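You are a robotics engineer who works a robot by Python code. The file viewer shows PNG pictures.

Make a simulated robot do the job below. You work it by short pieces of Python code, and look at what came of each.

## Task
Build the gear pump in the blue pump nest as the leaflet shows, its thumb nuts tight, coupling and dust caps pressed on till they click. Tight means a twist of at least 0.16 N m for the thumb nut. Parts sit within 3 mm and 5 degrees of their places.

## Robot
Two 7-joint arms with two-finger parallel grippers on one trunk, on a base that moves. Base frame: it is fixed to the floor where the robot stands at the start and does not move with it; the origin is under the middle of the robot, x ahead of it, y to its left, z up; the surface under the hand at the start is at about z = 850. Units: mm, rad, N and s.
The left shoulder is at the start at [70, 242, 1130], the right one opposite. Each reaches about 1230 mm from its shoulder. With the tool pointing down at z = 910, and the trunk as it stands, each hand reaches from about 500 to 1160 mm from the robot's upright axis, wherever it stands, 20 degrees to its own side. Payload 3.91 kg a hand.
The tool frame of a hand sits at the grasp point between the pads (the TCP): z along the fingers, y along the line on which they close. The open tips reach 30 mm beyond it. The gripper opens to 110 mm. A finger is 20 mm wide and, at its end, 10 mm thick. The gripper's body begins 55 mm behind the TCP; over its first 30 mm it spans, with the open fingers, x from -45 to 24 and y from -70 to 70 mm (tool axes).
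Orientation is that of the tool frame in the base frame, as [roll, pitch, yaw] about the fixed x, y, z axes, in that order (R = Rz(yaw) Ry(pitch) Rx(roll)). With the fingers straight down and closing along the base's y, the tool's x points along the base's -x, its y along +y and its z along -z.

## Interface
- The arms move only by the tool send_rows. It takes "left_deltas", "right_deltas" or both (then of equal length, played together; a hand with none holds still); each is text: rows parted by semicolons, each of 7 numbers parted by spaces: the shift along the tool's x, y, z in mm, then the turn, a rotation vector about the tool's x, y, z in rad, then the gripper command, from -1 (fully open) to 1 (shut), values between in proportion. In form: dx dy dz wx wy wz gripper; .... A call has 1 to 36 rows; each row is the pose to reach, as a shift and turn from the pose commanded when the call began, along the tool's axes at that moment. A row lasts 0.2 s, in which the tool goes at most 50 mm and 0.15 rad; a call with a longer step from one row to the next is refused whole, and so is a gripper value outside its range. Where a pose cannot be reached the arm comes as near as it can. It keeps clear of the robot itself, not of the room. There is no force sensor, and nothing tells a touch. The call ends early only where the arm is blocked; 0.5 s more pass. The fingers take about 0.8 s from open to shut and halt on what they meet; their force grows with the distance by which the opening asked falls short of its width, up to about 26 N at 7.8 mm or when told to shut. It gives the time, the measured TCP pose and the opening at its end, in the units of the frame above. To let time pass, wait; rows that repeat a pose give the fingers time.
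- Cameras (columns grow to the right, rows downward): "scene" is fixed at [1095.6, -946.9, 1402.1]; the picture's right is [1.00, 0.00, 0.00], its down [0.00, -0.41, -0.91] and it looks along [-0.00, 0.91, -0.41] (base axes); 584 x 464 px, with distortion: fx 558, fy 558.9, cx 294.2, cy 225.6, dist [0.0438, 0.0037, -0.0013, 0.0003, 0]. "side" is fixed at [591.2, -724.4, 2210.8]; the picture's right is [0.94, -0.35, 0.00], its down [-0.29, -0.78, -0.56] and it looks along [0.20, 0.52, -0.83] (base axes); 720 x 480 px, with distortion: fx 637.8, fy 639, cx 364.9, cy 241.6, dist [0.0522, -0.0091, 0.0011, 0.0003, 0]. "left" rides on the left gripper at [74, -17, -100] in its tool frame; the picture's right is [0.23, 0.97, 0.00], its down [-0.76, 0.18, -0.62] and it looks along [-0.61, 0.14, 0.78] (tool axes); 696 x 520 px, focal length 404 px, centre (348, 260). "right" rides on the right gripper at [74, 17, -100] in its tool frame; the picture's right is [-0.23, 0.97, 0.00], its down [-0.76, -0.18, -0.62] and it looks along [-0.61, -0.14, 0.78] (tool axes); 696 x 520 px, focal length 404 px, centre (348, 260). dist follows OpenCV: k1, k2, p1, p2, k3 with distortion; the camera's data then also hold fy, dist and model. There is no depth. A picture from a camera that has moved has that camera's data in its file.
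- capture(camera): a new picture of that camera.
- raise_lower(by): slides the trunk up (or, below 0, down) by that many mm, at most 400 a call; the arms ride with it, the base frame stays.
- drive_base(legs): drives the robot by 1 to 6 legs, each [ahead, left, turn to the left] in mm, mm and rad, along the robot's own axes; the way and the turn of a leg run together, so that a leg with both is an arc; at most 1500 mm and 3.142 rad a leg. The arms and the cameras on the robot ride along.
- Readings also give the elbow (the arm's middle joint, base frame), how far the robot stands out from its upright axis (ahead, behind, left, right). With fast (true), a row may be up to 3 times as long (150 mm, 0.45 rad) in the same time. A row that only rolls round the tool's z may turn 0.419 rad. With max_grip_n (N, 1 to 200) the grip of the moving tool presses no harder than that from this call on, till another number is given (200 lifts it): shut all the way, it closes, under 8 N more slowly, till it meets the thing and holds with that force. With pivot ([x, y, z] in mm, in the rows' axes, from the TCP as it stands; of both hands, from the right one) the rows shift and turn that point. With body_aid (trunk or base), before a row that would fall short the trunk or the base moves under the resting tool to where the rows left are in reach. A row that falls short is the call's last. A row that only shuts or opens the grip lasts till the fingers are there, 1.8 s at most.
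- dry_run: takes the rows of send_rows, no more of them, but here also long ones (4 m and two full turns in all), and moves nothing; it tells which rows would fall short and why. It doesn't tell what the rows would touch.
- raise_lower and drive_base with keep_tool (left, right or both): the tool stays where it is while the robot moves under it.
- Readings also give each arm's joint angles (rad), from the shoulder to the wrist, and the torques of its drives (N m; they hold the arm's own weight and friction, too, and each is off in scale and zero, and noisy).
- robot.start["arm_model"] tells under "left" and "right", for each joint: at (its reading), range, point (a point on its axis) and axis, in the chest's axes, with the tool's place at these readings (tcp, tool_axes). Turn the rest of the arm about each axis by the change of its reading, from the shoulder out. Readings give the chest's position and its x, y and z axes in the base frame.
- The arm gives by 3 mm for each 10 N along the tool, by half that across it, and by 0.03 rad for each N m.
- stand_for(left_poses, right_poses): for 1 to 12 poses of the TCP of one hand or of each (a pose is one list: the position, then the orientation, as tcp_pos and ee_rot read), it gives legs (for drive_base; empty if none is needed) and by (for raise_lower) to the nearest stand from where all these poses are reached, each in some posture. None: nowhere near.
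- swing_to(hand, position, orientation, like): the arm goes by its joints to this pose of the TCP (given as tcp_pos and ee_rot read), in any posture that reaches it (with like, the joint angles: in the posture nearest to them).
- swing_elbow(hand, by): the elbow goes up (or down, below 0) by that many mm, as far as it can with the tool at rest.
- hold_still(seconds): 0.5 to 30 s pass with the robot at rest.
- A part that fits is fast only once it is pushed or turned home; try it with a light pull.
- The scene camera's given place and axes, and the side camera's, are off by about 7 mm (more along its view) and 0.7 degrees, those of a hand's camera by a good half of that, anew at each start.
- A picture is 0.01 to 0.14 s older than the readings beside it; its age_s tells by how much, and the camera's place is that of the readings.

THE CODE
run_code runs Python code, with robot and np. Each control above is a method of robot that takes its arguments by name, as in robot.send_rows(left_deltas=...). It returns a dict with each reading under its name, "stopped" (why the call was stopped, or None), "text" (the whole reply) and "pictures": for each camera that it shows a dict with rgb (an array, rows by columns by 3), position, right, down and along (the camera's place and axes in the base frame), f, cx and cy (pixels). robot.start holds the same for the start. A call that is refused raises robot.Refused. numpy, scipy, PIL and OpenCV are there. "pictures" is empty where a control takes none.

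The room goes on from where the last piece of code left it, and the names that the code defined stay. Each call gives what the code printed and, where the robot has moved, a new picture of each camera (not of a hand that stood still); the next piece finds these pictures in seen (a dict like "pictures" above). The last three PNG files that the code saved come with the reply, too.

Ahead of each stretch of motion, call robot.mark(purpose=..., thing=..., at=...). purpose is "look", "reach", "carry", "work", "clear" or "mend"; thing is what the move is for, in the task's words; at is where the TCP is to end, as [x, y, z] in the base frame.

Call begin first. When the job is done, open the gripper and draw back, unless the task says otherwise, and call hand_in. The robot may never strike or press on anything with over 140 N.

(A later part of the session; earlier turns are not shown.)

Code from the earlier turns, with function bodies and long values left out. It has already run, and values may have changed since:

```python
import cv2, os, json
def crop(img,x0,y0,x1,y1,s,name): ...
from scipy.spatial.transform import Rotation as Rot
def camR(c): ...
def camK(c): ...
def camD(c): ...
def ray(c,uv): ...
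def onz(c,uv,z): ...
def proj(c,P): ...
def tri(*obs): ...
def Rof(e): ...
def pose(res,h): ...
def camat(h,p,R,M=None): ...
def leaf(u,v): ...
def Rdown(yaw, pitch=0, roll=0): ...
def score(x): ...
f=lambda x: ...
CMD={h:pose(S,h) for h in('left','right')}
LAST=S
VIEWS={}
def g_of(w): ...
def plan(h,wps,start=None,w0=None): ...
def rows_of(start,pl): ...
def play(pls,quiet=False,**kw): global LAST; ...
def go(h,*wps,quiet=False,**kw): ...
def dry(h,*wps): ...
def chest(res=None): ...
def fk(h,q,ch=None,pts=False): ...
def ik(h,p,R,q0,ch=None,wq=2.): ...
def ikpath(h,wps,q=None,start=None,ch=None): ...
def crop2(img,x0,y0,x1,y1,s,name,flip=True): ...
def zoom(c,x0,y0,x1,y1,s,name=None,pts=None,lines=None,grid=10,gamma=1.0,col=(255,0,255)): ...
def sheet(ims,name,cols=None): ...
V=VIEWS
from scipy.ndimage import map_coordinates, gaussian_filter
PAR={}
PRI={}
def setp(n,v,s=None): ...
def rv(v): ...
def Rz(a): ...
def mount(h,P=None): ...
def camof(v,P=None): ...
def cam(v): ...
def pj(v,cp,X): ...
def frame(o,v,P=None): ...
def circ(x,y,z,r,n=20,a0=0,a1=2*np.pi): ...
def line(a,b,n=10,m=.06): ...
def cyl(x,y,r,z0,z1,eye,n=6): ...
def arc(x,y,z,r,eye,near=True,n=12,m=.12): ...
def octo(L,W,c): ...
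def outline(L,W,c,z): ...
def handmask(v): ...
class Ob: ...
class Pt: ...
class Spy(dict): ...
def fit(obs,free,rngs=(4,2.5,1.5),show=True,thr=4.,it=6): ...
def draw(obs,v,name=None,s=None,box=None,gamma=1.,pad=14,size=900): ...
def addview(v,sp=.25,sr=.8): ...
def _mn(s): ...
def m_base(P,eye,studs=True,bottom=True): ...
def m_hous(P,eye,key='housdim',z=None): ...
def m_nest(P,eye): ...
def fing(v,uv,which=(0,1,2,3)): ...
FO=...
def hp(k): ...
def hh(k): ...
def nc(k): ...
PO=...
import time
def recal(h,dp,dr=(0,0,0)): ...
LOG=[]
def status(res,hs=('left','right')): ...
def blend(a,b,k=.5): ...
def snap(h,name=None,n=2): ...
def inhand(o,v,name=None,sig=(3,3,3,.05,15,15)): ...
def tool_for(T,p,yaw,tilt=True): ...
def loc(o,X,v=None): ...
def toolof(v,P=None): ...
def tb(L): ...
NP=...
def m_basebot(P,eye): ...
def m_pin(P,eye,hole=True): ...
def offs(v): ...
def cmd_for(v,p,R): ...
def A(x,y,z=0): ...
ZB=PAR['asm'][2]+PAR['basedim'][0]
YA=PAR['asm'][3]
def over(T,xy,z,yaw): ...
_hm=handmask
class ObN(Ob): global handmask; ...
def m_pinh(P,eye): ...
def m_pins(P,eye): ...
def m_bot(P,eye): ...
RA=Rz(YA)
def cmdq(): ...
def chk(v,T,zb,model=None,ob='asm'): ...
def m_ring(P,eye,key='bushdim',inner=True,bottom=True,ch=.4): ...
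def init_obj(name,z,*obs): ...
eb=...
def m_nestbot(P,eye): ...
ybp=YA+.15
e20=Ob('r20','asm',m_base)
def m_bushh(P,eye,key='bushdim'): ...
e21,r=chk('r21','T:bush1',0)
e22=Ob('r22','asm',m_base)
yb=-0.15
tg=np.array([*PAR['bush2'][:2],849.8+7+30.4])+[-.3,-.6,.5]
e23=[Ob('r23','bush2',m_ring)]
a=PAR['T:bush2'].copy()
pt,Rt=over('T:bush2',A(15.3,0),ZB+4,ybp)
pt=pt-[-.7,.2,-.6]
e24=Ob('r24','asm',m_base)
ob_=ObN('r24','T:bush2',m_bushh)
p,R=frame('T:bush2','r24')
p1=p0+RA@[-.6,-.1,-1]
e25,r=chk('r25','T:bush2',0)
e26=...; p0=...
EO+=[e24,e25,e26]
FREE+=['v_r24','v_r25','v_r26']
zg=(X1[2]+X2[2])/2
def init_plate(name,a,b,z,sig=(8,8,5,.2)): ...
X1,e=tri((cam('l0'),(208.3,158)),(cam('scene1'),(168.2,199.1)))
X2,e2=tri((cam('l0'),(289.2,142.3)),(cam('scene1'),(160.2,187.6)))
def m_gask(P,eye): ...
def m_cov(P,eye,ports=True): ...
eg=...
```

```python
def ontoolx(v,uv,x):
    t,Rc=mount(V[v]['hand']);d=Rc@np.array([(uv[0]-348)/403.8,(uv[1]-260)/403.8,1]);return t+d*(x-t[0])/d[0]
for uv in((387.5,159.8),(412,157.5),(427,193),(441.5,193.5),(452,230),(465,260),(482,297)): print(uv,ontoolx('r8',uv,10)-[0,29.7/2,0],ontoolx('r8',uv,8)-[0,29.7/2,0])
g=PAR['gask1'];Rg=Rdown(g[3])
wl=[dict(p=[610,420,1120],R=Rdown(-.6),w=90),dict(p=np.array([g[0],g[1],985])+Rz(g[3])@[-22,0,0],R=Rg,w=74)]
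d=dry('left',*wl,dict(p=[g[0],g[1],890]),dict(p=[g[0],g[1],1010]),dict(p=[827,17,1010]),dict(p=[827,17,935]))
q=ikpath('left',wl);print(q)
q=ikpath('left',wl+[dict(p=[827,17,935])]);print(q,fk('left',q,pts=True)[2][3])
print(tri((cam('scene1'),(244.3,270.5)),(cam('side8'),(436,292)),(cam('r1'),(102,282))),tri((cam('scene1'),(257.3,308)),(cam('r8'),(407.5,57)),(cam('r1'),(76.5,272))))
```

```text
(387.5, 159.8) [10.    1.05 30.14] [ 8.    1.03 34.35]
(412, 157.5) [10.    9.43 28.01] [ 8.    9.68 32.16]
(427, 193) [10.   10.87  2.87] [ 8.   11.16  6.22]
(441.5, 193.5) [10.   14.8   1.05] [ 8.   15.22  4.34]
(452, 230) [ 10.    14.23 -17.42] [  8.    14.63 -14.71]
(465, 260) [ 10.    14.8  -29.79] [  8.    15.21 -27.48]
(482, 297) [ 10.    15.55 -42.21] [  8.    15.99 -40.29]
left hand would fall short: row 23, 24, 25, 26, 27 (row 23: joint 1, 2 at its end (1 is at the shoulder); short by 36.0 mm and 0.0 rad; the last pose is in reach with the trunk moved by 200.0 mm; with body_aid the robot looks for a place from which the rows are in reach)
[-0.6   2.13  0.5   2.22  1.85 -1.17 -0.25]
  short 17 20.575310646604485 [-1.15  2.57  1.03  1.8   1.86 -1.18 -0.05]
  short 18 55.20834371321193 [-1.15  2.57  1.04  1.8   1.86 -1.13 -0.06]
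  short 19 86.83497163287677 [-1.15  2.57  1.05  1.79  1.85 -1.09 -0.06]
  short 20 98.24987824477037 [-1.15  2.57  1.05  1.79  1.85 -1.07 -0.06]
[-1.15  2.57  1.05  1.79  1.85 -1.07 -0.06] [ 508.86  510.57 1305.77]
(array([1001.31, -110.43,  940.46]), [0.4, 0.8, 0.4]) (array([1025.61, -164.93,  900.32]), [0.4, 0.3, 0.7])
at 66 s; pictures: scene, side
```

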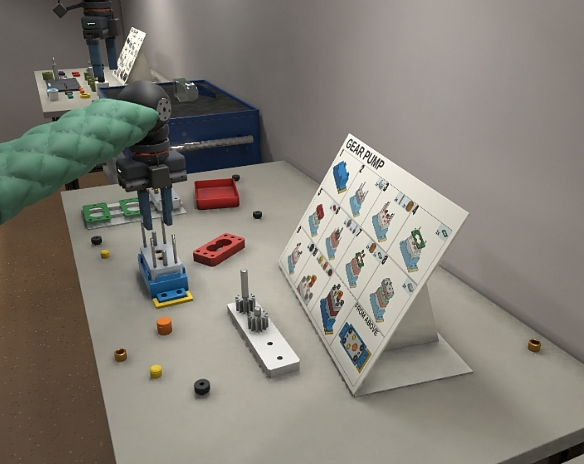

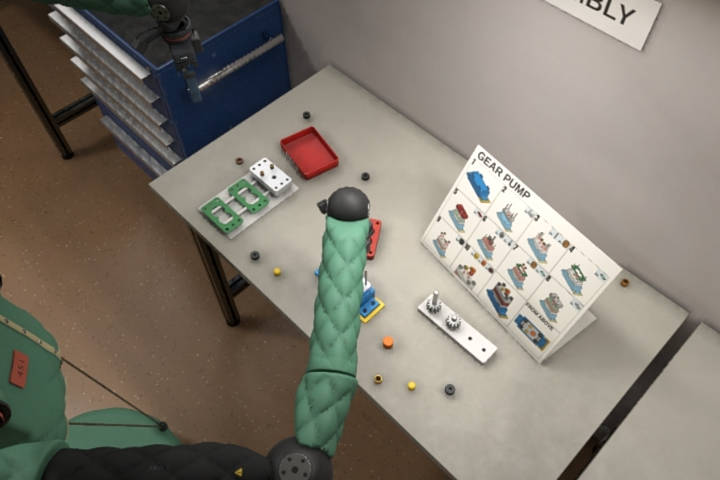

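```python
tgt=wl[1];sols=[]
for q3 in(-1.4,1.4):
  for q5,q6 in((1.6,1.6),(-1.6,-1.6),(1.6,-1.6),(-1.6,1.6)):
    for q7 in(-1.5,1.5):
        q,e=ik('left',tgt['p'],tgt['R'],np.array([1.5,.8,q3,1.9,q5,q6,q7]),wq=.5)
        if e<1 and not any(np.abs(q-s).max()<.3 for s in sols): sols.append(q);print(q,'elbow',fk('left',q,pts=True)[2][3])
q0=np.array(LAST['left_joint angles']);print(q0)
print(robot.swing_to.__doc__)
```

```text
[ 1.51  1.25 -1.41  2.22  1.62 -1.67 -0.17] elbow [ 276.83  744.32 1125.05]
[ 1.51  1.25 -1.4   2.22 -1.52  1.67  2.98] elbow [ 276.77  744.33 1124.58]
[ 0.84  1.07 -0.59  2.22  1.48 -2.01 -0.17] elbow [298.25 706.78 967.15]
[ 0.84  1.07 -0.59  2.22 -1.67  2.01  2.97] elbow [298.18 706.77 967.01]
[-0.18  2.11  0.37  1.94  2.12 -1.51  0.5 ]
None
at 66 s; pictures: none, as the robot has not moved
```

```python
qL,e=ik('left',np.array(tgt['p'])+[0,0,15],tgt['R'],np.array([1.5,1.25,-1.41,2.22,1.62,-1.67,-.17]),wq=.5)
for s in np.linspace(0,1,9):
    P_,Q_,PT=fk('left',q0+(qL-q0)*s,pts=True);print(round(s,2),'tcp',P_,'z axis',Q_[:,2],'elbow',PT[3],'wrist',PT[5])
for p,y in(([827,17,935],-1.142),([924,135,890],1.008),([924,135,890],-2.134),([912,607,880],0),([992,327,880],0),([681,511,880],0),([641,186,880],0)):
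    q=ikpath('left',[dict(p=p,R=Rdown(y))],q=qL,start=(tgt['p'],tgt['R']));print(p,y,q,fk('left',q,pts=True)[2][3])
```

```text
0.0 tcp [ 611.5   485.75 1212.3 ] z axis [ 0.01  0.   -1.  ] elbow [ 157.78  699.01 1411.2 ] wrist [ 610.46  485.37 1402.23]
0.12 tcp [ 571.95  549.72 1185.85] z axis [ 0.02 -0.03 -1.  ] elbow [ 100.42  731.14 1365.1 ] wrist [ 568.89  554.87 1375.69]
0.25 tcp [ 543.02  583.81 1144.06] z axis [ 0.02 -0.08 -1.  ] elbow [  65.53  756.06 1306.02] wrist [ 539.82  598.11 1333.43]
0.38 tcp [ 529.89  588.1  1096.24] z axis [ 0.01 -0.13 -0.99] elbow [  55.8   773.26 1242.5 ] wrist [ 528.02  612.37 1284.61]
0.5 tcp [ 532.21  565.91 1052.19] z axis [-0.   -0.17 -0.99] elbow [  70.86  782.46 1183.5 ] wrist [ 532.92  598.01 1239.39]
0.62 tcp [ 545.28  523.29 1019.19] z axis [-0.02 -0.18 -0.98] elbow [ 107.33  783.72 1137.27] wrist [ 549.11  558.37 1205.82]
0.75 tcp [ 562.39  468.14 1000.43] z axis [-0.03 -0.16 -0.99] elbow [ 159.31  777.31 1110.4 ] wrist [ 568.47  499.35 1187.69]
0.88 tcp [577.58 409.18 995.11] z axis [-0.03 -0.1  -0.99] elbow [ 219.11  763.76 1107.04] wrist [ 583.03  428.67 1183.96]
1.0 tcp [ 587.45  354.92 1000.  ] z axis [-0. -0. -1.] elbow [ 278.21  743.78 1128.56] wrist [ 587.53  354.94 1189.93]
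[827, 17, 935] -1.142 [ 1.5   0.45 -1.48  1.57  1.5  -1.63 -0.03] [ 572.04  446.98 1098.09]
[924, 135, 890] 1.008 [ 1.45  0.51 -1.46  1.34  1.45 -1.59  1.83] [ 557.2   475.54 1074.02]
[924, 135, 890] -2.134 [ 1.47  0.51 -1.5   1.34  1.48 -1.57 -1.31] [ 557.84  476.38 1083.69]
[912, 607, 880] 0 [ 1.43  0.95 -1.46  1.13  1.5  -1.54  0.18] [ 414.53  659.95 1088.16]
[992, 327, 880] 0 [ 1.45  0.61 -1.47  1.09  1.47 -1.56  0.48] [ 531.78  523.7  1080.11]
[681, 511, 880] 0 [ 1.39  1.31 -1.47  1.89  1.5  -1.51  0.59] [ 245.35  755.35 1102.83]
[641, 186, 880] 0 [ 1.39  0.89 -1.48  2.12  1.45 -1.58  1.22] [ 433.1   641.34 1068.65]
at 66 s; pictures: none, as the robot has not moved
```

```python
robot.mark(purpose='reach',thing='idler gear',at=[1025.6,-164.9,919.])
res=go('right',dict(p=[880,-40,1030]),dict(p=[1012,-140,1035],R=Rdown(-1.0),w=26))
c=snap('right','r27',3)
g=PAR['gask1']
robot.mark(purpose='reach',thing='gasket',at=[float(g[0]),float(g[1]),890.])
pl=np.array(tgt['p'])+[0,0,10]
res=robot.swing_to(hand='left',position=pl.tolist(),orientation=Rot.from_matrix(tgt['R']).as_euler('xyz').tolist(),like=qL.tolist());LAST=res
CMD['left']=(pl,tgt['R']);status(res,['left'])
c=snap('left','l1',4)
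el=[Ob('l1',k,m_gask) for k in('gask1','gask2')]+[Ob('l1','cover',m_cov)]
draw(el,'l1','a.png',box=(200,0,696,330),size=1500)
```

```text
right t=68.0 pos [1011.6 -139.7 1034.2] err [-0.4  0.3 -0.8] rot err mrad [ 0.02 -1.88 -0.59] w 27.2 q [ 1.61  0.38 -1.42  1.03 -1.62  1.72 -1.49]
left t=75.7 pos [587.1 354.9 995.1] err [-0.35 -0.02  0.1 ] rot err mrad [-2.47 -1.8   1.29] w 110.3 q [ 1.47  1.25 -1.32  2.24  1.63 -1.7  -0.15]
at 76 s; pictures: scene, right, left, side, a.png
```

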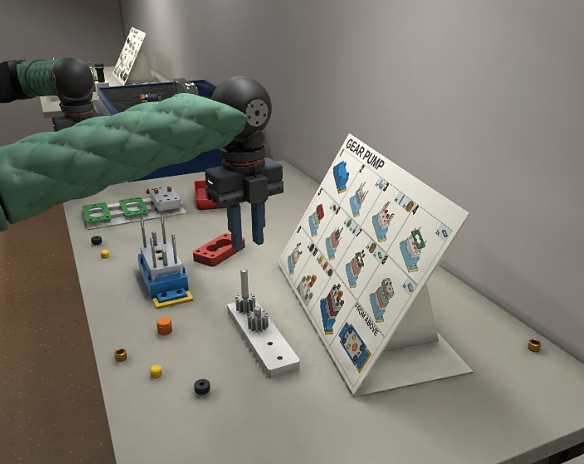

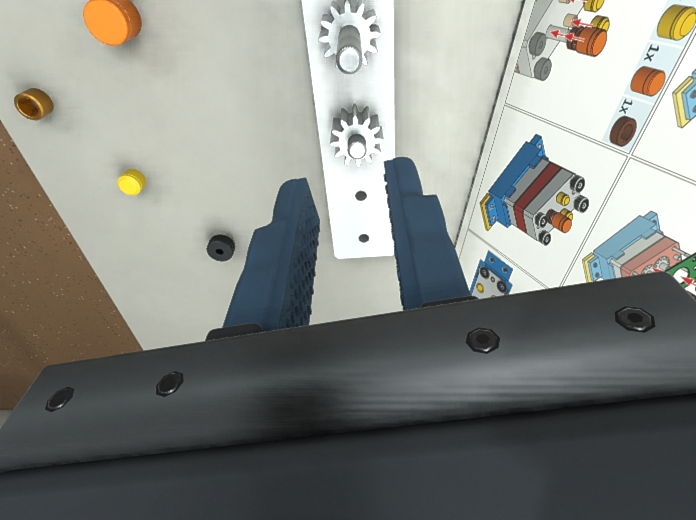

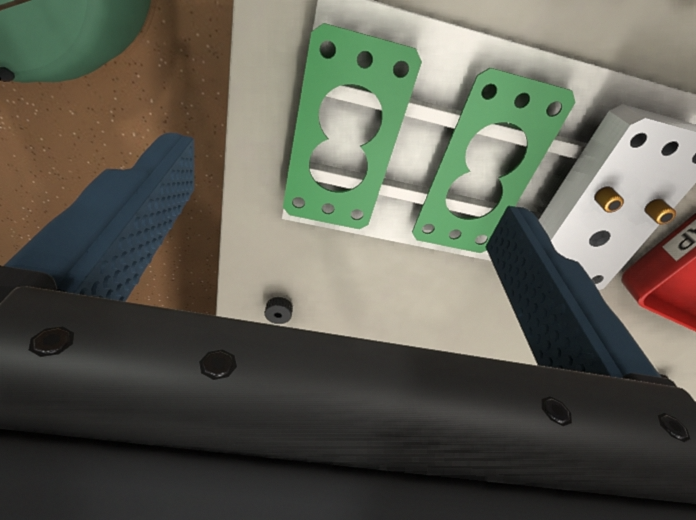

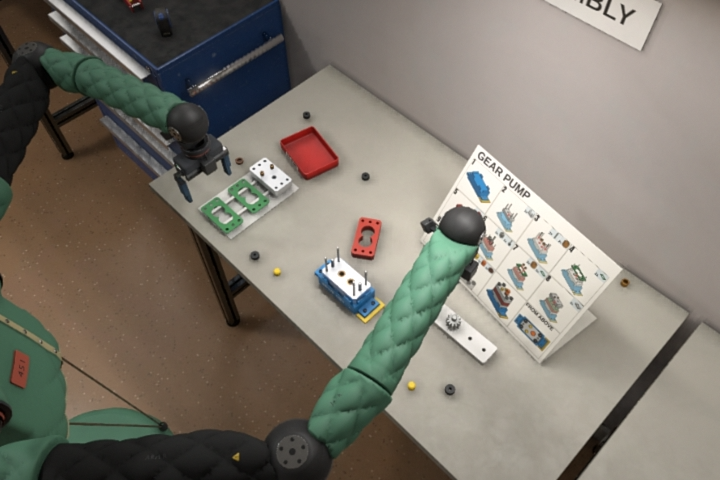

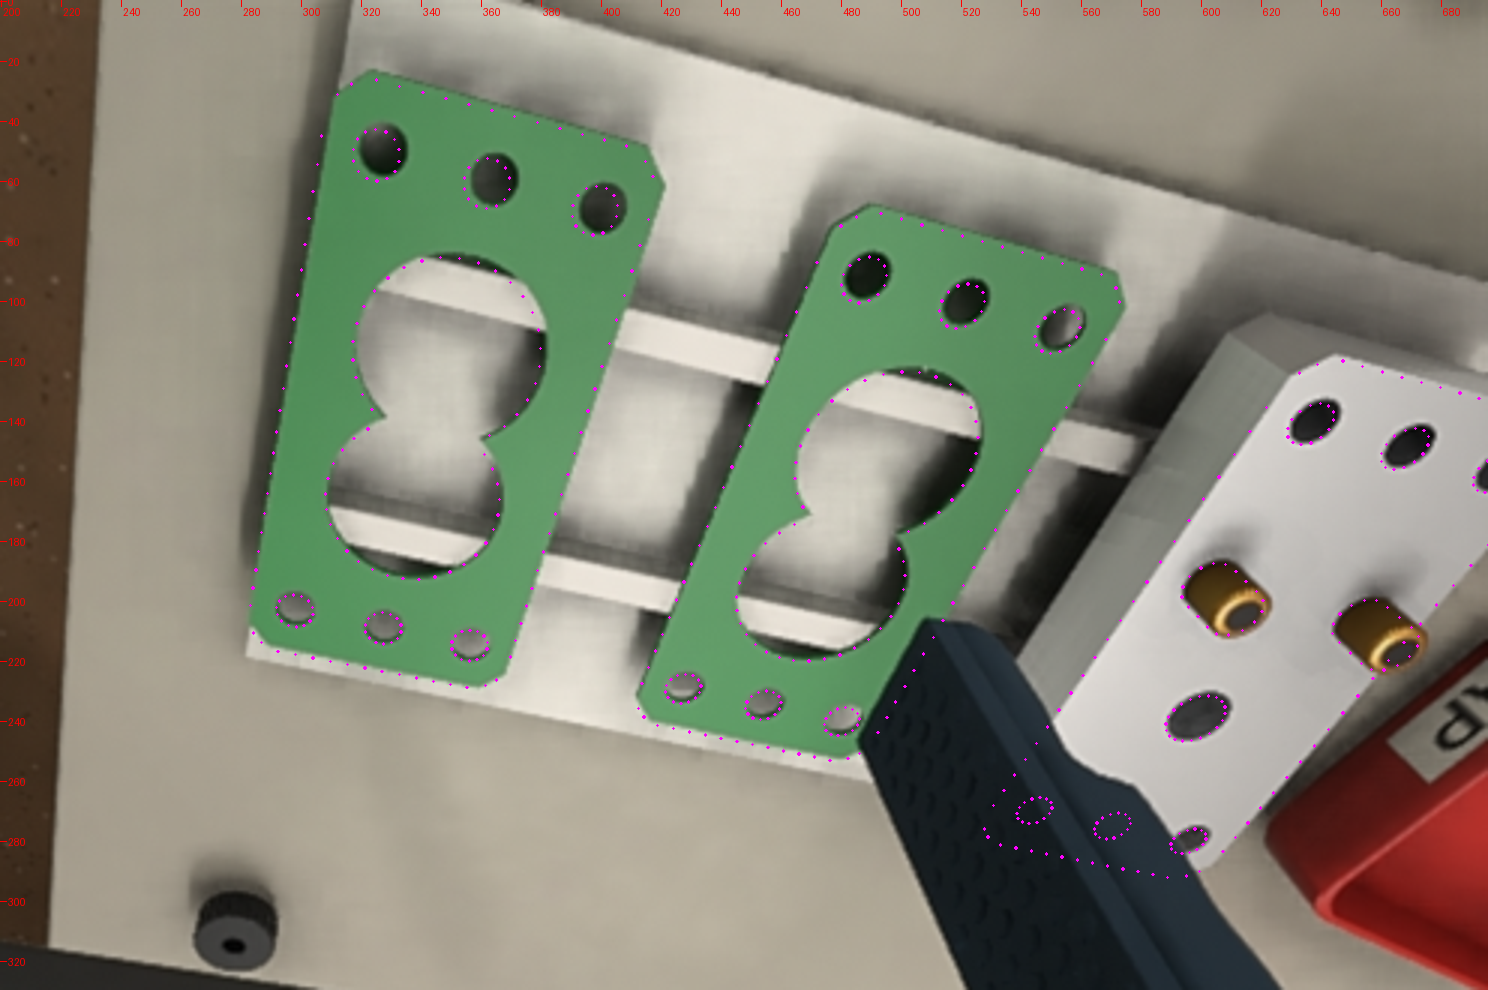

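```python
t0=time.time()
fit(el,['v_l1','gask1'],rngs=(4,2),show=False)
EO+=eg+el+[o for o in eb if o.v[0]=='r']
FREE+=['v_l1','gask1','gask2','cover','gaskdim','covdim','bush1','bush2']
for k in('gask1','gask2','cover'): PRI[k]=(PAR[k].copy(),np.array([8,8,5,.2]))
fit(FO+PO+EO+NP,FREE,rngs=(2,1.5),show=['m_','asm','gask','cov','v_l','tip','plate','holes','basedim','hous'],it=4)
setp('covt',[22.5],2)
def m_covb(P,eye):
    L,W,c=P['plate'];o=octo(L,W,c);out=[];z=-P['covt'][0]
    for i in range(8):
        a,b=o[i],o[(i+1)%8];nrm=np.array([b[1]-a[1],a[0]-b[0]])
        if nrm@(eye[:2]-a)/np.linalg.norm(nrm)>10: out.append(line((*a,z),(*b,z),[10,2,16,2][i%4],[.05,.3][i%2]))
    return out
fit([Ob('l1','cover',m_covb),Ob('r2','cover',m_covb)],['covt'],rngs=(4,2))
print(time.time()-t0,offs('l1')[0])
```

```text
m_right [-1.12, -0.869, -2.468, -4.183, 1.636, -8.116] +- [0.17, 0.11, 0.31, 0.59, 0.68, 0.62]
m_left [-2.813, -0.98, 2.685, -1.88, -1.103, 1.035] +- [0.29, 0.29, 0.4, 1.84, 1.67, 1.06]
m_scene [-8.155, 0.442, -4.391, 0.762, 3.078, 5.946] +- [1.05, 1.38, 1.42, 1.02, 0.9, 1.17]
m_side [4.045, 2.559, -0.242, 2.692, 1.83, 2.226] +- [2.56, 2.15, 3.13, 2.04, 1.57, 1.05]
v_l0 [-1.004, 0.135, 0.096, -0.528, 1.434, 0.148] +- [0.64, 0.64, 0.59, 1.54, 1.69, 1.18]
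hous [924.31, 135.218, 850.0, 1.008] +- [0.25, 0.2, 0.0, 0.0]
holes [45.979, 19.489, 15.302, 45.971] +- [0.04, 0.02, 0.02, 0.05]
basedim [23.611, 4.057, 9.083, 2.723, 59.318] +- [0.32, 0.02, 0.01, 0.01, 0.09]
housdim [19.389, 3.979, 3.895, 17.708] +- [0.31, 0.05, 0.09, 0.06]
tip [30.377, 9.733, 0.897] +- [0.39, 0.05, 0.09]
plate [114.075, 58.166, 5.042] +- [0.11, 0.06, 0.05]
asm [826.962, 17.063, 883.7, -1.142] +- [0.18, 0.17, 0.23, 0.0]
v_l1 [0.196, -0.394, -0.024, -0.747, -0.345, 0.626] +- [0.34, 0.38, 0.35, 1.35, 1.32, 1.18]
gask1 [597.012, 335.503, 865.075, -1.147] +- [0.32, 0.34, 0.39, 0.0]
gask2 [677.823, 372.544, 865.113, -1.146] +- [0.31, 0.32, 0.38, 0.0]
cover [750.424, 405.552, 885.706, -1.146] +- [0.32, 0.33, 0.39, 0.0]
gaskdim [0.0, 4.054, 4.105, 17.802] +- [0.0, 0.04, 0.05, 0.05]
covdim [3.923, 3.965, 6.073, -13.011, 16.898, 5.265, 10.92] +- [0.06, 0.07, 0.1, 0.1, 0.11, 0.07, 0.27]
r0/bush1 n48 0.34 | r7/bush1 n28 0.10 | r11/bush1 n48 0.18 | r12/bush1 n48 0.21 | r13/bush1 n48 0.18 | r0/bush2 n48 0.34 | r1/bush2 n48 0.13 | r16/bush2 n48 0.20 | r17/bush2 n48 0.19 | r18/bush2 n48 0.22 | r5/nest n6 0.15 | r2/nest n12 0.19 | r0/nest n12 0.22 | r7/nest n8 0.29
covt [22.019] +- [0.18]
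l1/cover n23 0.25 | r2/cover n6 0.20
10.377878189086914 [ 0.02 -0.4   0.03]
at 76 s; pictures: none, as the robot has not moved
```

```python
g=PAR['gask1'];t=cmd_for('l1',[g[0],g[1],891],Rdown(g[3]))
res=go('left',dict(p=t['p']+[0,0,35],R=t['R'],w=72,v=25),dict(p=t['p'],v=16,hold=1))
c=snap('left','l2',3)
e2=[Ob('l2','gask1',m_gask),Ob('l2','gask2',m_gask)]
fit(e2,['v_l2'],rngs=(6,3,2))
inhand('gask1','l2');a=PAR['T:gask1'].copy();print(a,offs('l2')[0])
draw(e2,'l2','a.png',box=(200,0,696,330),size=1500)
```

```text
left t=77.4 pos [597.5 334.9 891.7] err [ 0.51 -1.01  0.73] rot err mrad [-2.13  1.54 -4.66] w 71.8 q [ 1.35  1.21 -1.41  2.23  1.47 -1.58 -0.14]
v_l2 [0.195, -0.498, -0.581, -0.093, 1.931, -2.128] +- [0.04, 0.04, 0.07, 0.83, 0.93, 0.48]
l2/gask1 n210 0.29 | l2/gask2 n93 0.19
[ -0.66  -0.07 -25.68   0.01   3.26  -2.36] [ 0.45 -1.   -0.22]
at 77 s; pictures: scene, left, side, a.png
```

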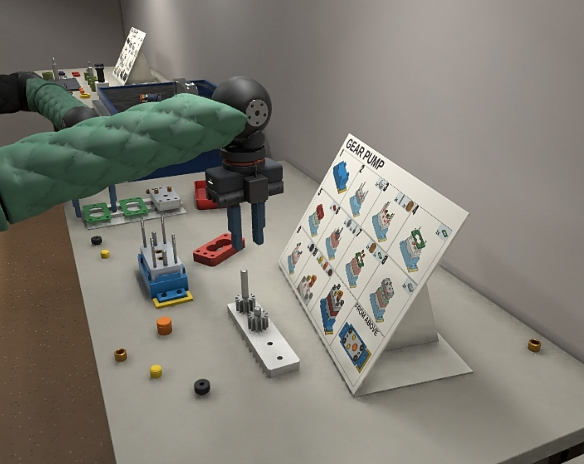

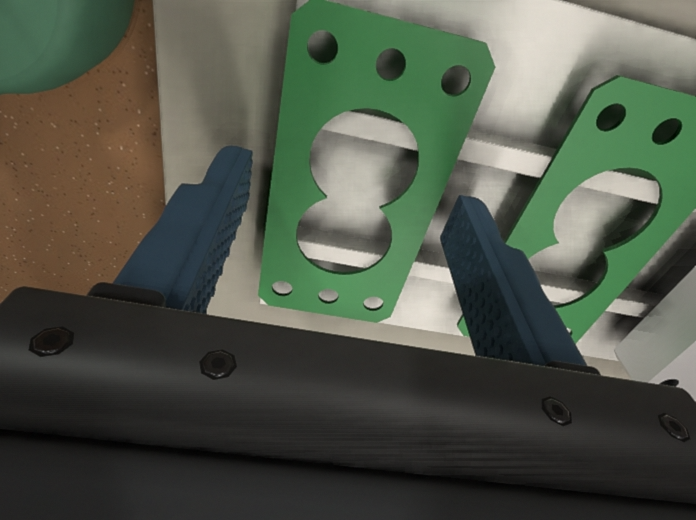

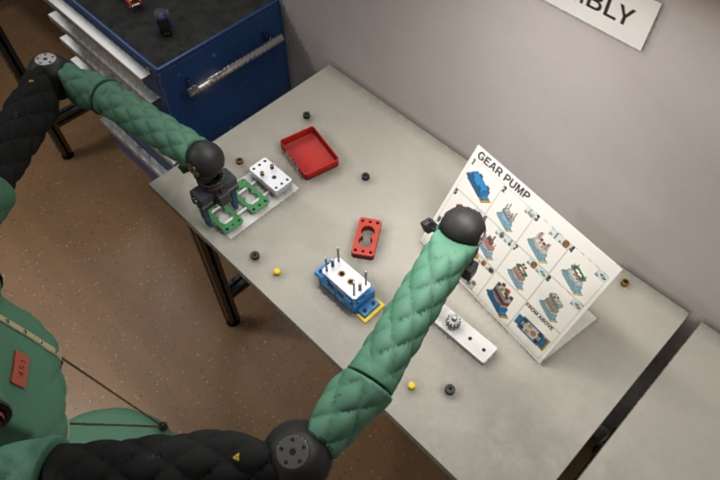

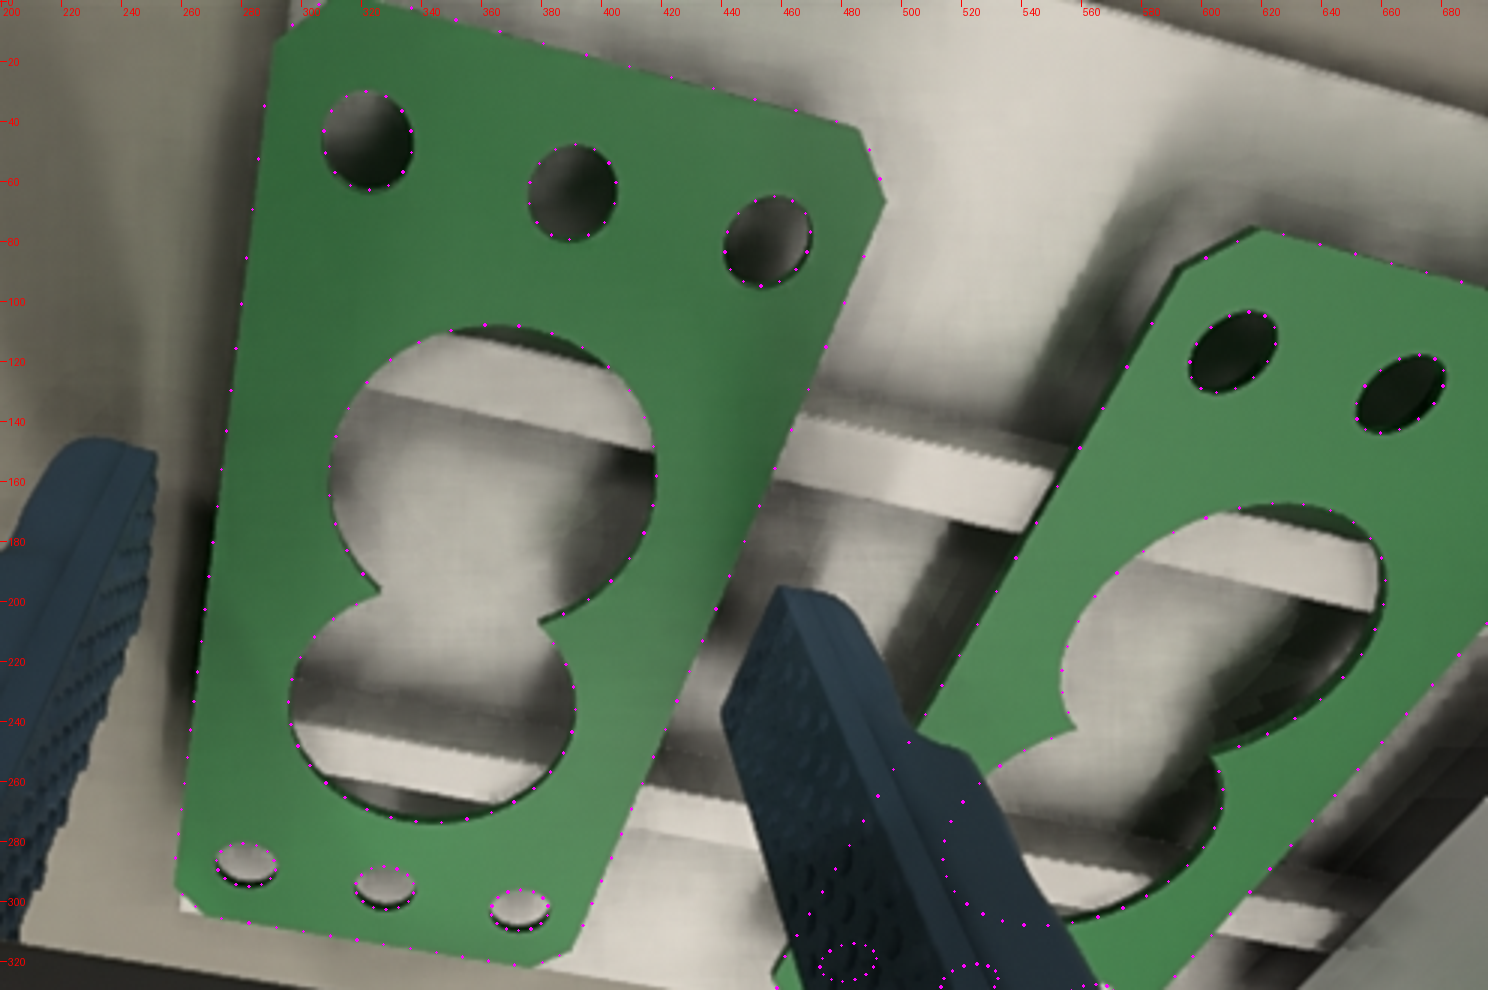

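```python
CH={'green':lambda a:2.0*(a[...,1]-(a[...,0]+a[...,2])/2),'red':lambda a:a[...,0]-(a[...,1]+a[...,2])/2}
class ObC(Ob):
    def __init__(s,v,o,model,chan,**kw): Ob.__init__(s,v,o,model,**kw);s.chan=chan
    def measure(s,*a,**k):
        c=VIEWS[s.v];old=c.pop('sm',None);key='sm_'+s.chan
        if key not in c: c[key]=np.repeat(gaussian_filter(CH[s.chan](c['rgb'].astype(np.float32)),.5)[...,None],3,2)
        c['sm']=c[key]
        try: Ob.measure(s,*a,**k)
        finally:
            c.pop('sm')
            if old is not None: c['sm']=old
EO=[o for o in EO if not(o.o in('gask1','gask2') and o.v[0]=='l')]
eg2=[ObC(v,k,m_gask,'green') for v in('l0','l1','l2') for k in('gask1','gask2')]
FO.append(fing('l2',[(252.3,150.2),(459.8,194.5),(439.3,237)],(0,2,3)))
EO+=eg2;FREE+=['v_l2']
fit(FO+PO+EO+NP,FREE,rngs=(2,1.5),show=['m_','gask','v_l','tip'],it=4)
inhand('gask1','l2');print(PAR['T:gask1'])
res=go('left',dict(w=0,hold=1))
c=snap('left','l3',3)
o3=ObC('l3','T:gask1',m_gask,'green');fit([o3],['T:gask1'],rngs=(4,2,1.5))
ZB=PAR['asm'][2]+PAR['basedim'][0];ZS=ZB+PAR['basedim'][4]+.5;print(ZB,ZS)
pt,Rt=tool_for('T:gask1',[*A(0,0)[:2],ZS+1.5+5],YA);print(pt)
robot.mark(purpose='carry',thing='gasket',at=[float(pt[0]),float(pt[1]),938.])
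p0,R0=CMD['left']
res=go('left',dict(p=p0+[0,0,25],v=15),dict(p=p0+[30,-40,110]),dict(p=pt+[-25,35,18],R=Rt),dict(p=pt,v=18,hold=1))
c=snap('left','l4',4);snap('scene','scene_l4',4);V['scene_l4']['tv']='l4'
o4=ObC('l4','T:gask1',m_gask,'green');fit([o4],['T:gask1'],rngs=(4,2,1.5))
draw([Ob('l4','asm',m_base)],'l4','a.png',box=(230,0,520,330),size=1400)
```

```text
m_right [-1.079, -0.881, -2.434, -4.259, 1.769, -8.18] +- [0.17, 0.11, 0.31, 0.59, 0.67, 0.61]
m_left [-3.029, -0.74, 2.681, -0.729, -2.675, 0.858] +- [0.24, 0.23, 0.37, 1.42, 1.37, 0.92]
m_scene [-8.146, 0.578, -4.532, 0.901, 2.994, 5.66] +- [1.0, 1.35, 1.4, 1.0, 0.85, 1.13]
m_side [4.097, 2.512, -0.266, 2.726, 1.753, 2.033] +- [2.52, 2.13, 3.06, 2.01, 1.55, 1.0]
v_l0 [-0.851, 0.469, 0.102, 0.009, 1.411, 0.58] +- [0.6, 0.6, 0.56, 1.47, 1.61, 1.08]
tip [30.456, 9.738, 0.91] +- [0.37, 0.04, 0.09]
v_l1 [0.205, -0.176, 0.126, -1.091, -1.217, 1.17] +- [0.31, 0.33, 0.31, 1.21, 1.2, 0.95]
gask1 [596.941, 335.539, 864.916, -1.146] +- [0.29, 0.29, 0.37, 0.0]
gask2 [677.577, 372.669, 865.174, -1.147] +- [0.28, 0.28, 0.37, 0.0]
gaskdim [0.0, 4.05, 4.033, 17.796] +- [0.0, 0.02, 0.03, 0.03]
v_l2 [0.077, -0.253, -0.421, 0.076, 1.758, -0.768] +- [0.28, 0.3, 0.3, 1.2, 1.2, 1.01]
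r1/bush2 n48 0.13 | r16/bush2 n48 0.20 | r17/bush2 n48 0.19 | r18/bush2 n48 0.22 | l0/gask1 n13 0.16 | l0/gask2 n212 0.24 | l1/gask1 n212 0.14 | l1/gask2 n194 0.19 | l2/gask1 n210 0.23 | l2/gask2 n93 0.18 | r5/nest n6 0.15 | r2/nest n12 0.19 | r0/nest n12 0.22 | r7/nest n8 0.28
[ -0.45  -0.11 -26.     0.     3.03  -2.45]
left t=78.6 pos [596.9 335.8 891.9] err [-0.09 -0.11  0.93] rot err mrad [-5.38 -1.01 -3.66] w 56.8 q [ 1.35  1.22 -1.41  2.23  1.47 -1.57 -0.14]
T:gask1 [-0.423, -0.097, -26.465, 0.003, 1.968, -3.643] +- [0.04, 0.03, 0.11, 0.0, 3.42, 1.83]
l3/T:gask1 n194 0.22
907.3154641124361 967.1202505584117
[ 827.28   16.66 1000.08]
left t=83.0 pos [829.1  15.4 999.8] err [ 1.82 -1.26 -0.28] rot err mrad [-4.32  3.12  1.42] w 56.8 q [ 1.54  0.45 -1.4   1.59  1.54 -1.73 -0.01]
T:gask1 [-0.368, -0.051, -26.613, 0.003, 3.478, -4.665] +- [0.05, 0.04, 0.12, 0.0, 3.75, 1.93]
l4/T:gask1 n194 0.27
at 83 s; pictures: scene, left, side, a.png
```

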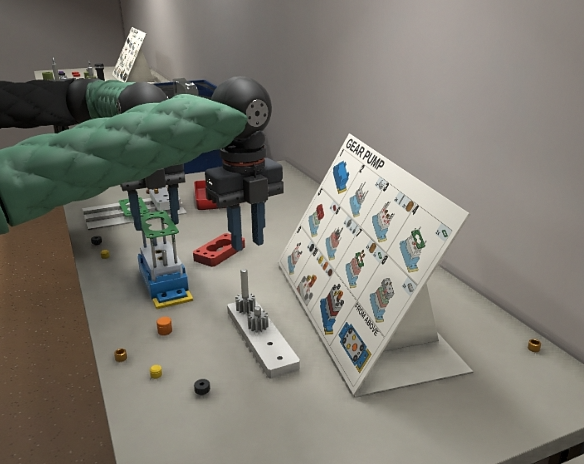

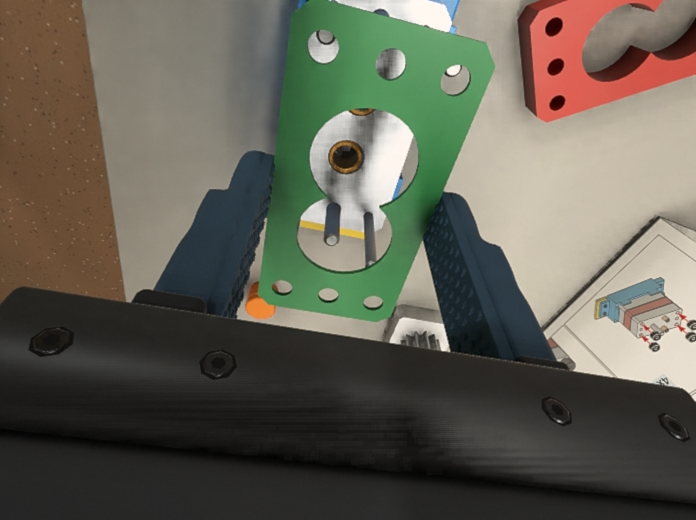

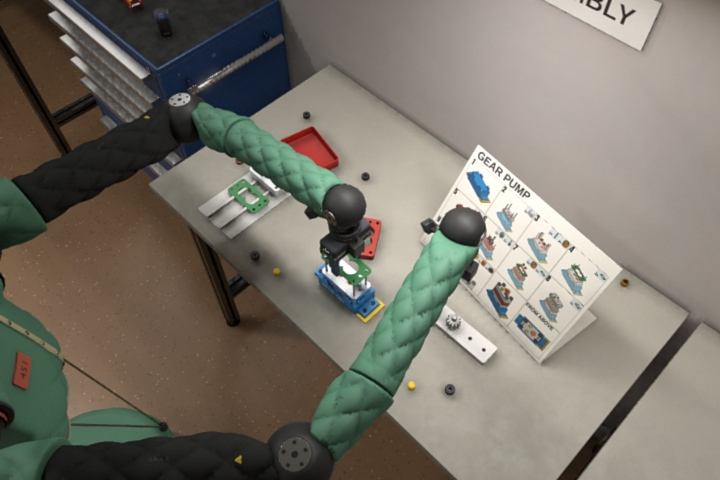

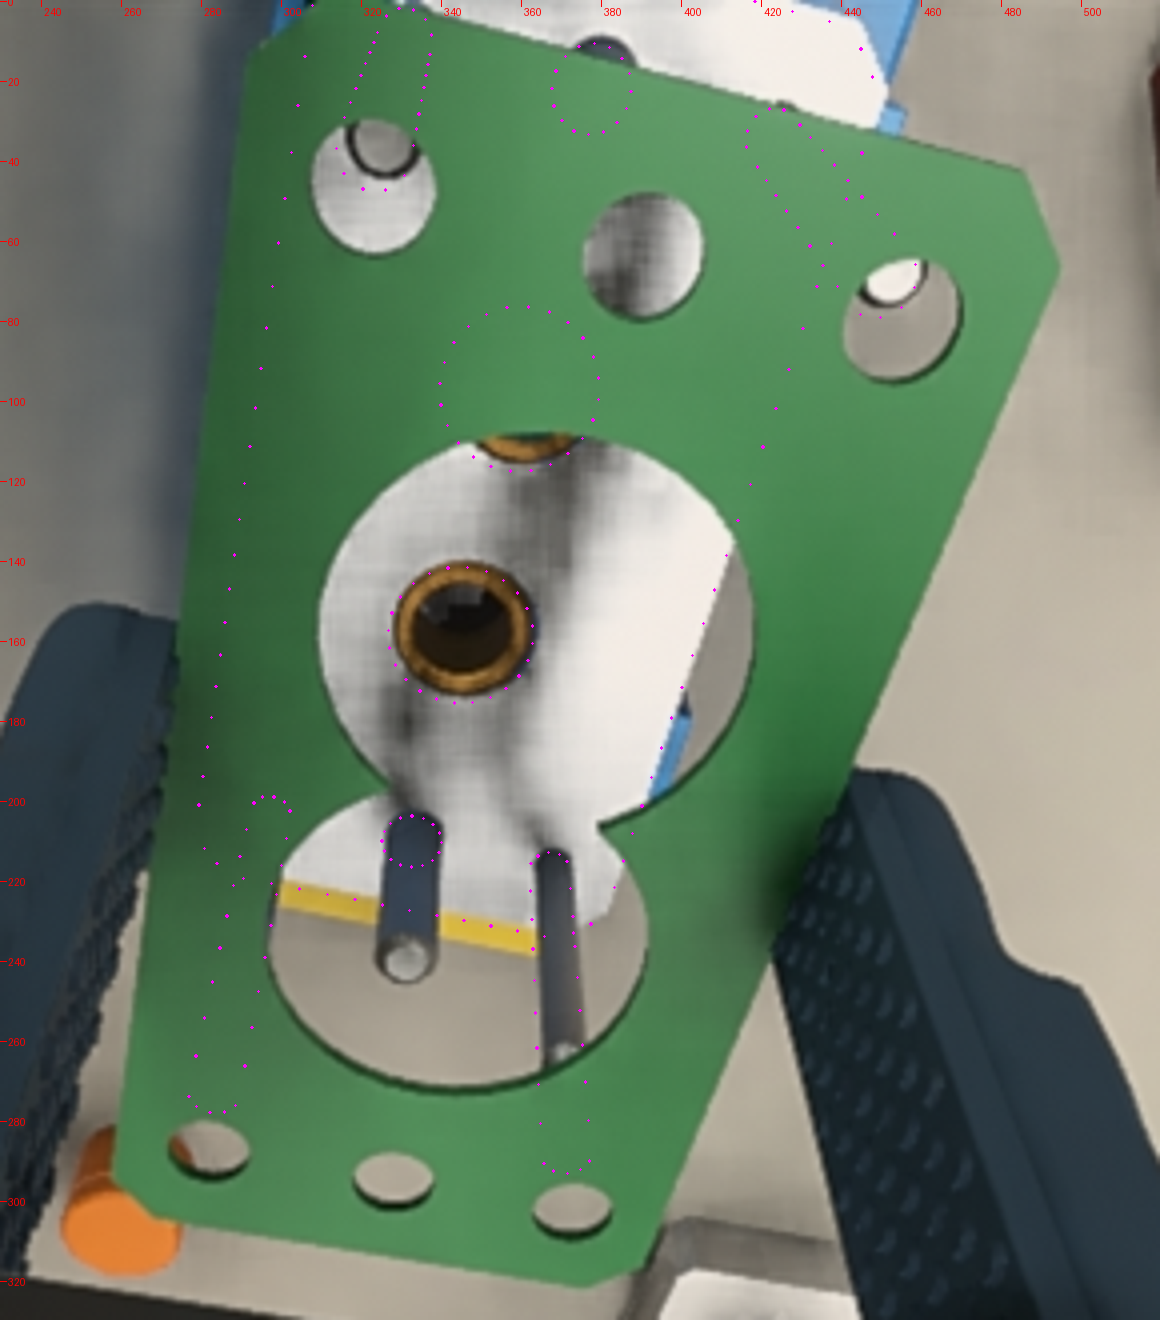

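```python
_hm0=_hm
def handmask(v):
    m=_hm0(v)
    if 'occ' in VIEWS[v]: m=m|VIEWS[v]['occ']
    return m
_hm=handmask
def occ_color(v,chan,thr,dil=4):
    a=CH[chan](VIEWS[v]['rgb'].astype(np.float32))>thr
    VIEWS[v]['occ']=cv2.dilate(a.astype(np.uint8),cv2.getStructuringElement(cv2.MORPH_ELLIPSE,(2*dil+1,2*dil+1)))
def plate_occ(v,o,z0,z1,holes,dil=3):
    """mask of a held plate between heights z0..z1; holes: list of (x,y,r) seen through"""
    cp=camof(v);p,R=frame(o,v);H,W=VIEWS[v]['rgb'].shape[:2];tot=np.zeros((H,W),np.uint8);oc=octo(*PAR['plate'])
    for z in np.linspace(z0,z1,max(2,int(abs(z1-z0)/3)+1)):
        m=np.zeros((H,W),np.uint8)
        cv2.fillPoly(m,[pj(v,cp,np.c_[oc,np.full(8,z)]@R.T+p).round().astype(np.int32)],1)
        for x,y,r in holes: cv2.fillPoly(m,[pj(v,cp,circ(x,y,z,r,40)[0]@R.T+p).round().astype(np.int32)],0)
        tot|=m
    return cv2.dilate(tot,cv2.getStructuringElement(cv2.MORPH_ELLIPSE,(2*dil+1,2*dil+1)))
H6=[(a*46,b,4.0) for a in(-1,1) for b in(-19.5,0,19.5)];H8=H6+[(-15.3,0,17.7),(15.3,0,17.7)]
class ObH(ObC):
    def measure(s,*a,**k):
        oc=VIEWS[s.v].pop('occ',None)
        try: ObC.measure(s,*a,**k)
        finally:
            if oc is not None: VIEWS[s.v]['occ']=oc
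def rel(T,v,z=0):
    p,R=frame(T,v);r=loc('asm',p+R@[0,0,z])-[0,0,PAR['basedim'][0]];M=frame('asm',None)[1].T@R
    yaw=(np.arctan2(M[1,0],M[0,0])+np.pi/2)%np.pi-np.pi/2
    print(v,T,'in asm',r,'yaw mrad %.1f'%(1000*yaw),'tilt',M[:2,2]*1000);return r,yaw,M[:2,2]
V['l4']['occ']=plate_occ('l4','T:gask1',-1.5,0,H8)
e4=[Ob('l4','asm',m_base),Ob('l4','hous',m_hous),ObC('scene_l4','T:gask1',m_gask,'green')]
fit(e4[:2],['v_l4'],rngs=(4,2,1.5));rel('T:gask1','l4',-1.5)
fit(e4[:1],['v_l4'],rngs=(2,1.5));rel('T:gask1','l4',-1.5)
sheet([draw(e4,'l4',box=(280,0,500,300),size=1200),draw(e4,'scene_l4',box=(130,200,190,260),s=12)],'a.png')
```

```text
v_l4 [-0.049, -0.87, 0.599, 1.221, -1.01, -0.074] +- [0.1, 0.12, 0.18, 0.9, 1.01, 0.64]
l4/asm n84 0.18 | l4/hous n109 0.18
l4 T:gask1 in asm [ 1.8   0.18 65.11] yaw mrad 0.8 tilt [-1.65 -0.62]
v_l4 [0.053, -0.884, 0.179, -0.518, -0.111, 0.956] +- [0.13, 0.11, 0.26, 1.17, 1.28, 1.13]
l4/asm n85 0.12
l4 T:gask1 in asm [ 1.89  0.22 64.69] yaw mrad 1.9 tilt [-2.86  0.92]
at 83 s; pictures: a.png
```

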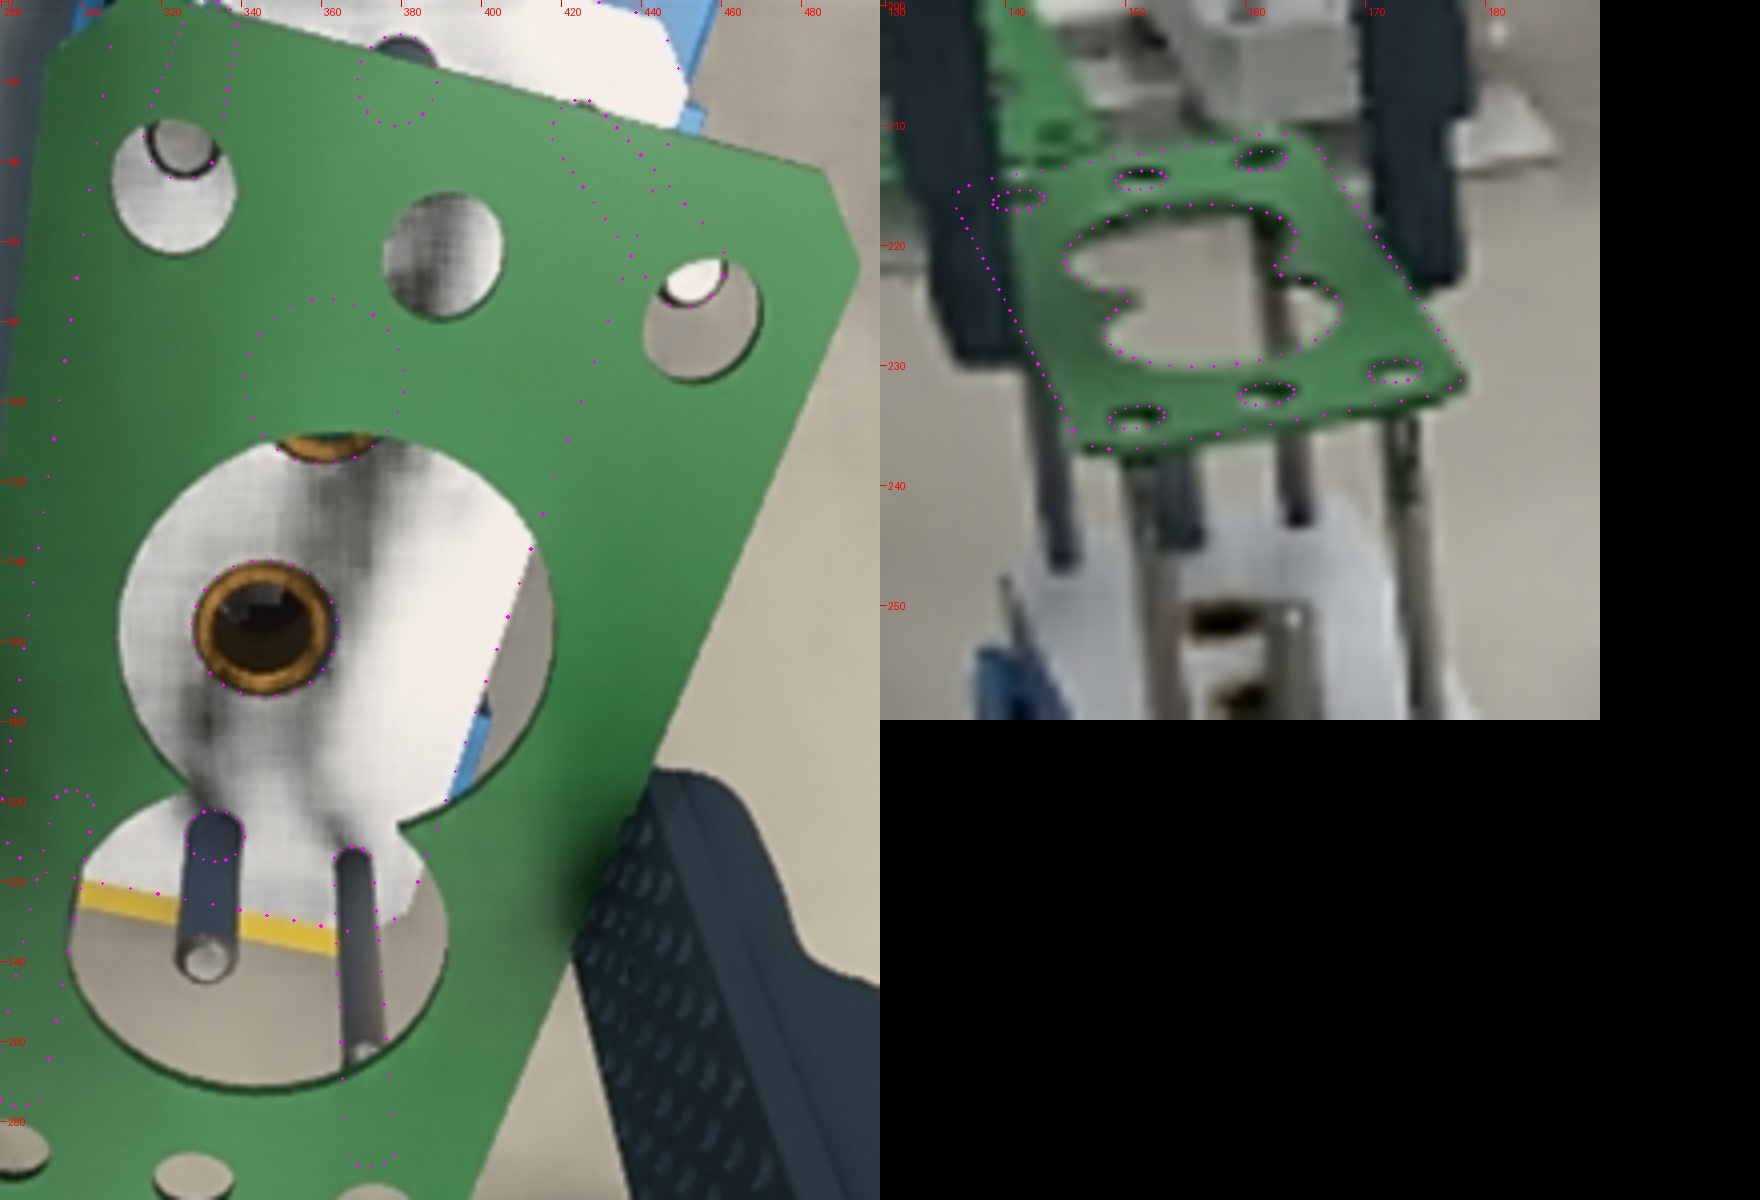

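```python
def corr(h,r,yaw,tx=0,ty=0,dz=0):
    p0,R0=CMD[h];return dict(p=p0+RA@[tx-r[0],ty-r[1],dz],R=Rz(-yaw)@R0)
c1=corr('left',[1.85,.2],.0015,dz=-1)
res=go('left',dict(**c1,n=1,hold=1),dict(p=c1['p']+[0,0,-10],v=6),dict(p=c1['p']+[0,0,-31.5],v=12,hold=1));cmdq()
c=snap('left','l5',4)
o5=ObH('l5','T:gask1',m_gask,'green');fit([o5],['T:gask1'],rngs=(4,2,1.5))
V['l5']['occ']=plate_occ('l5','T:gask1',-1.5,0,H8)
def m_base2(P,eye):
    sx,sy,bx,dx=P['holes'];t=P['basedim'][0];r=P['pindim'][0]-.1
    out=m_base(P,eye)
    for s in(-1,1): out+=cyl(s*dx,0,r,t+3,t+27,eye,6)+[arc(s*dx,0,t+28.2,r,eye,False,7)]
    return out
def m_studtop(P,eye,z0=40):
    sx,sy,bx,dx=P['holes'];t,rd,rb,rs,hs=P['basedim'];out=[]
    for a in(-1,1):
        for b in(-1,1): out+=cyl(a*sx,b*sy,rs,t+z0,t+hs-3,eye,6)+[arc(a*sx,b*sy,t+hs-.8,rs,eye,False,7)]
    return out
e5=[Ob('l5','asm',m_base2),ObN('l5','asm',m_studtop)]
fit(e5,['v_l5'],rngs=(4,2,1.5));r,yaw,_=rel('T:gask1','l5',-1.5)
draw(e5,'l5','a.png',box=(260,0,520,330),size=1400)
```

```text
left t=84.7 pos [826.5  17.9 965.3] err [ 0.17 -0.36 -2.28] rot err mrad [-2.5   3.95  2.92] w 56.8 q [ 1.52  0.46 -1.43  1.6   1.53 -1.69 -0.01]
torques [54.54  1.15 20.84  0.5   0.25 -0.15  0.04] [55.11  1.42 21.09  1.01  0.03 -0.19  0.1 ]
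T:gask1 [-0.362, -0.075, -26.567, 0.002, 4.869, -5.977] +- [0.05, 0.04, 0.12, 0.0, 4.22, 2.07]
l5/T:gask1 n178 0.27
v_l5 [0.074, -0.268, 0.036, -0.747, 0.387, -0.306] +- [0.06, 0.05, 0.15, 0.93, 1.06, 0.75]
l5/asm n89 0.15 | l5/asm n57 0.41
l5 T:gask1 in asm [-1.29 -0.3  31.1 ] yaw mrad -1.1 tilt [-3.18  0.08]
at 85 s; pictures: scene, left, side, a.png
```

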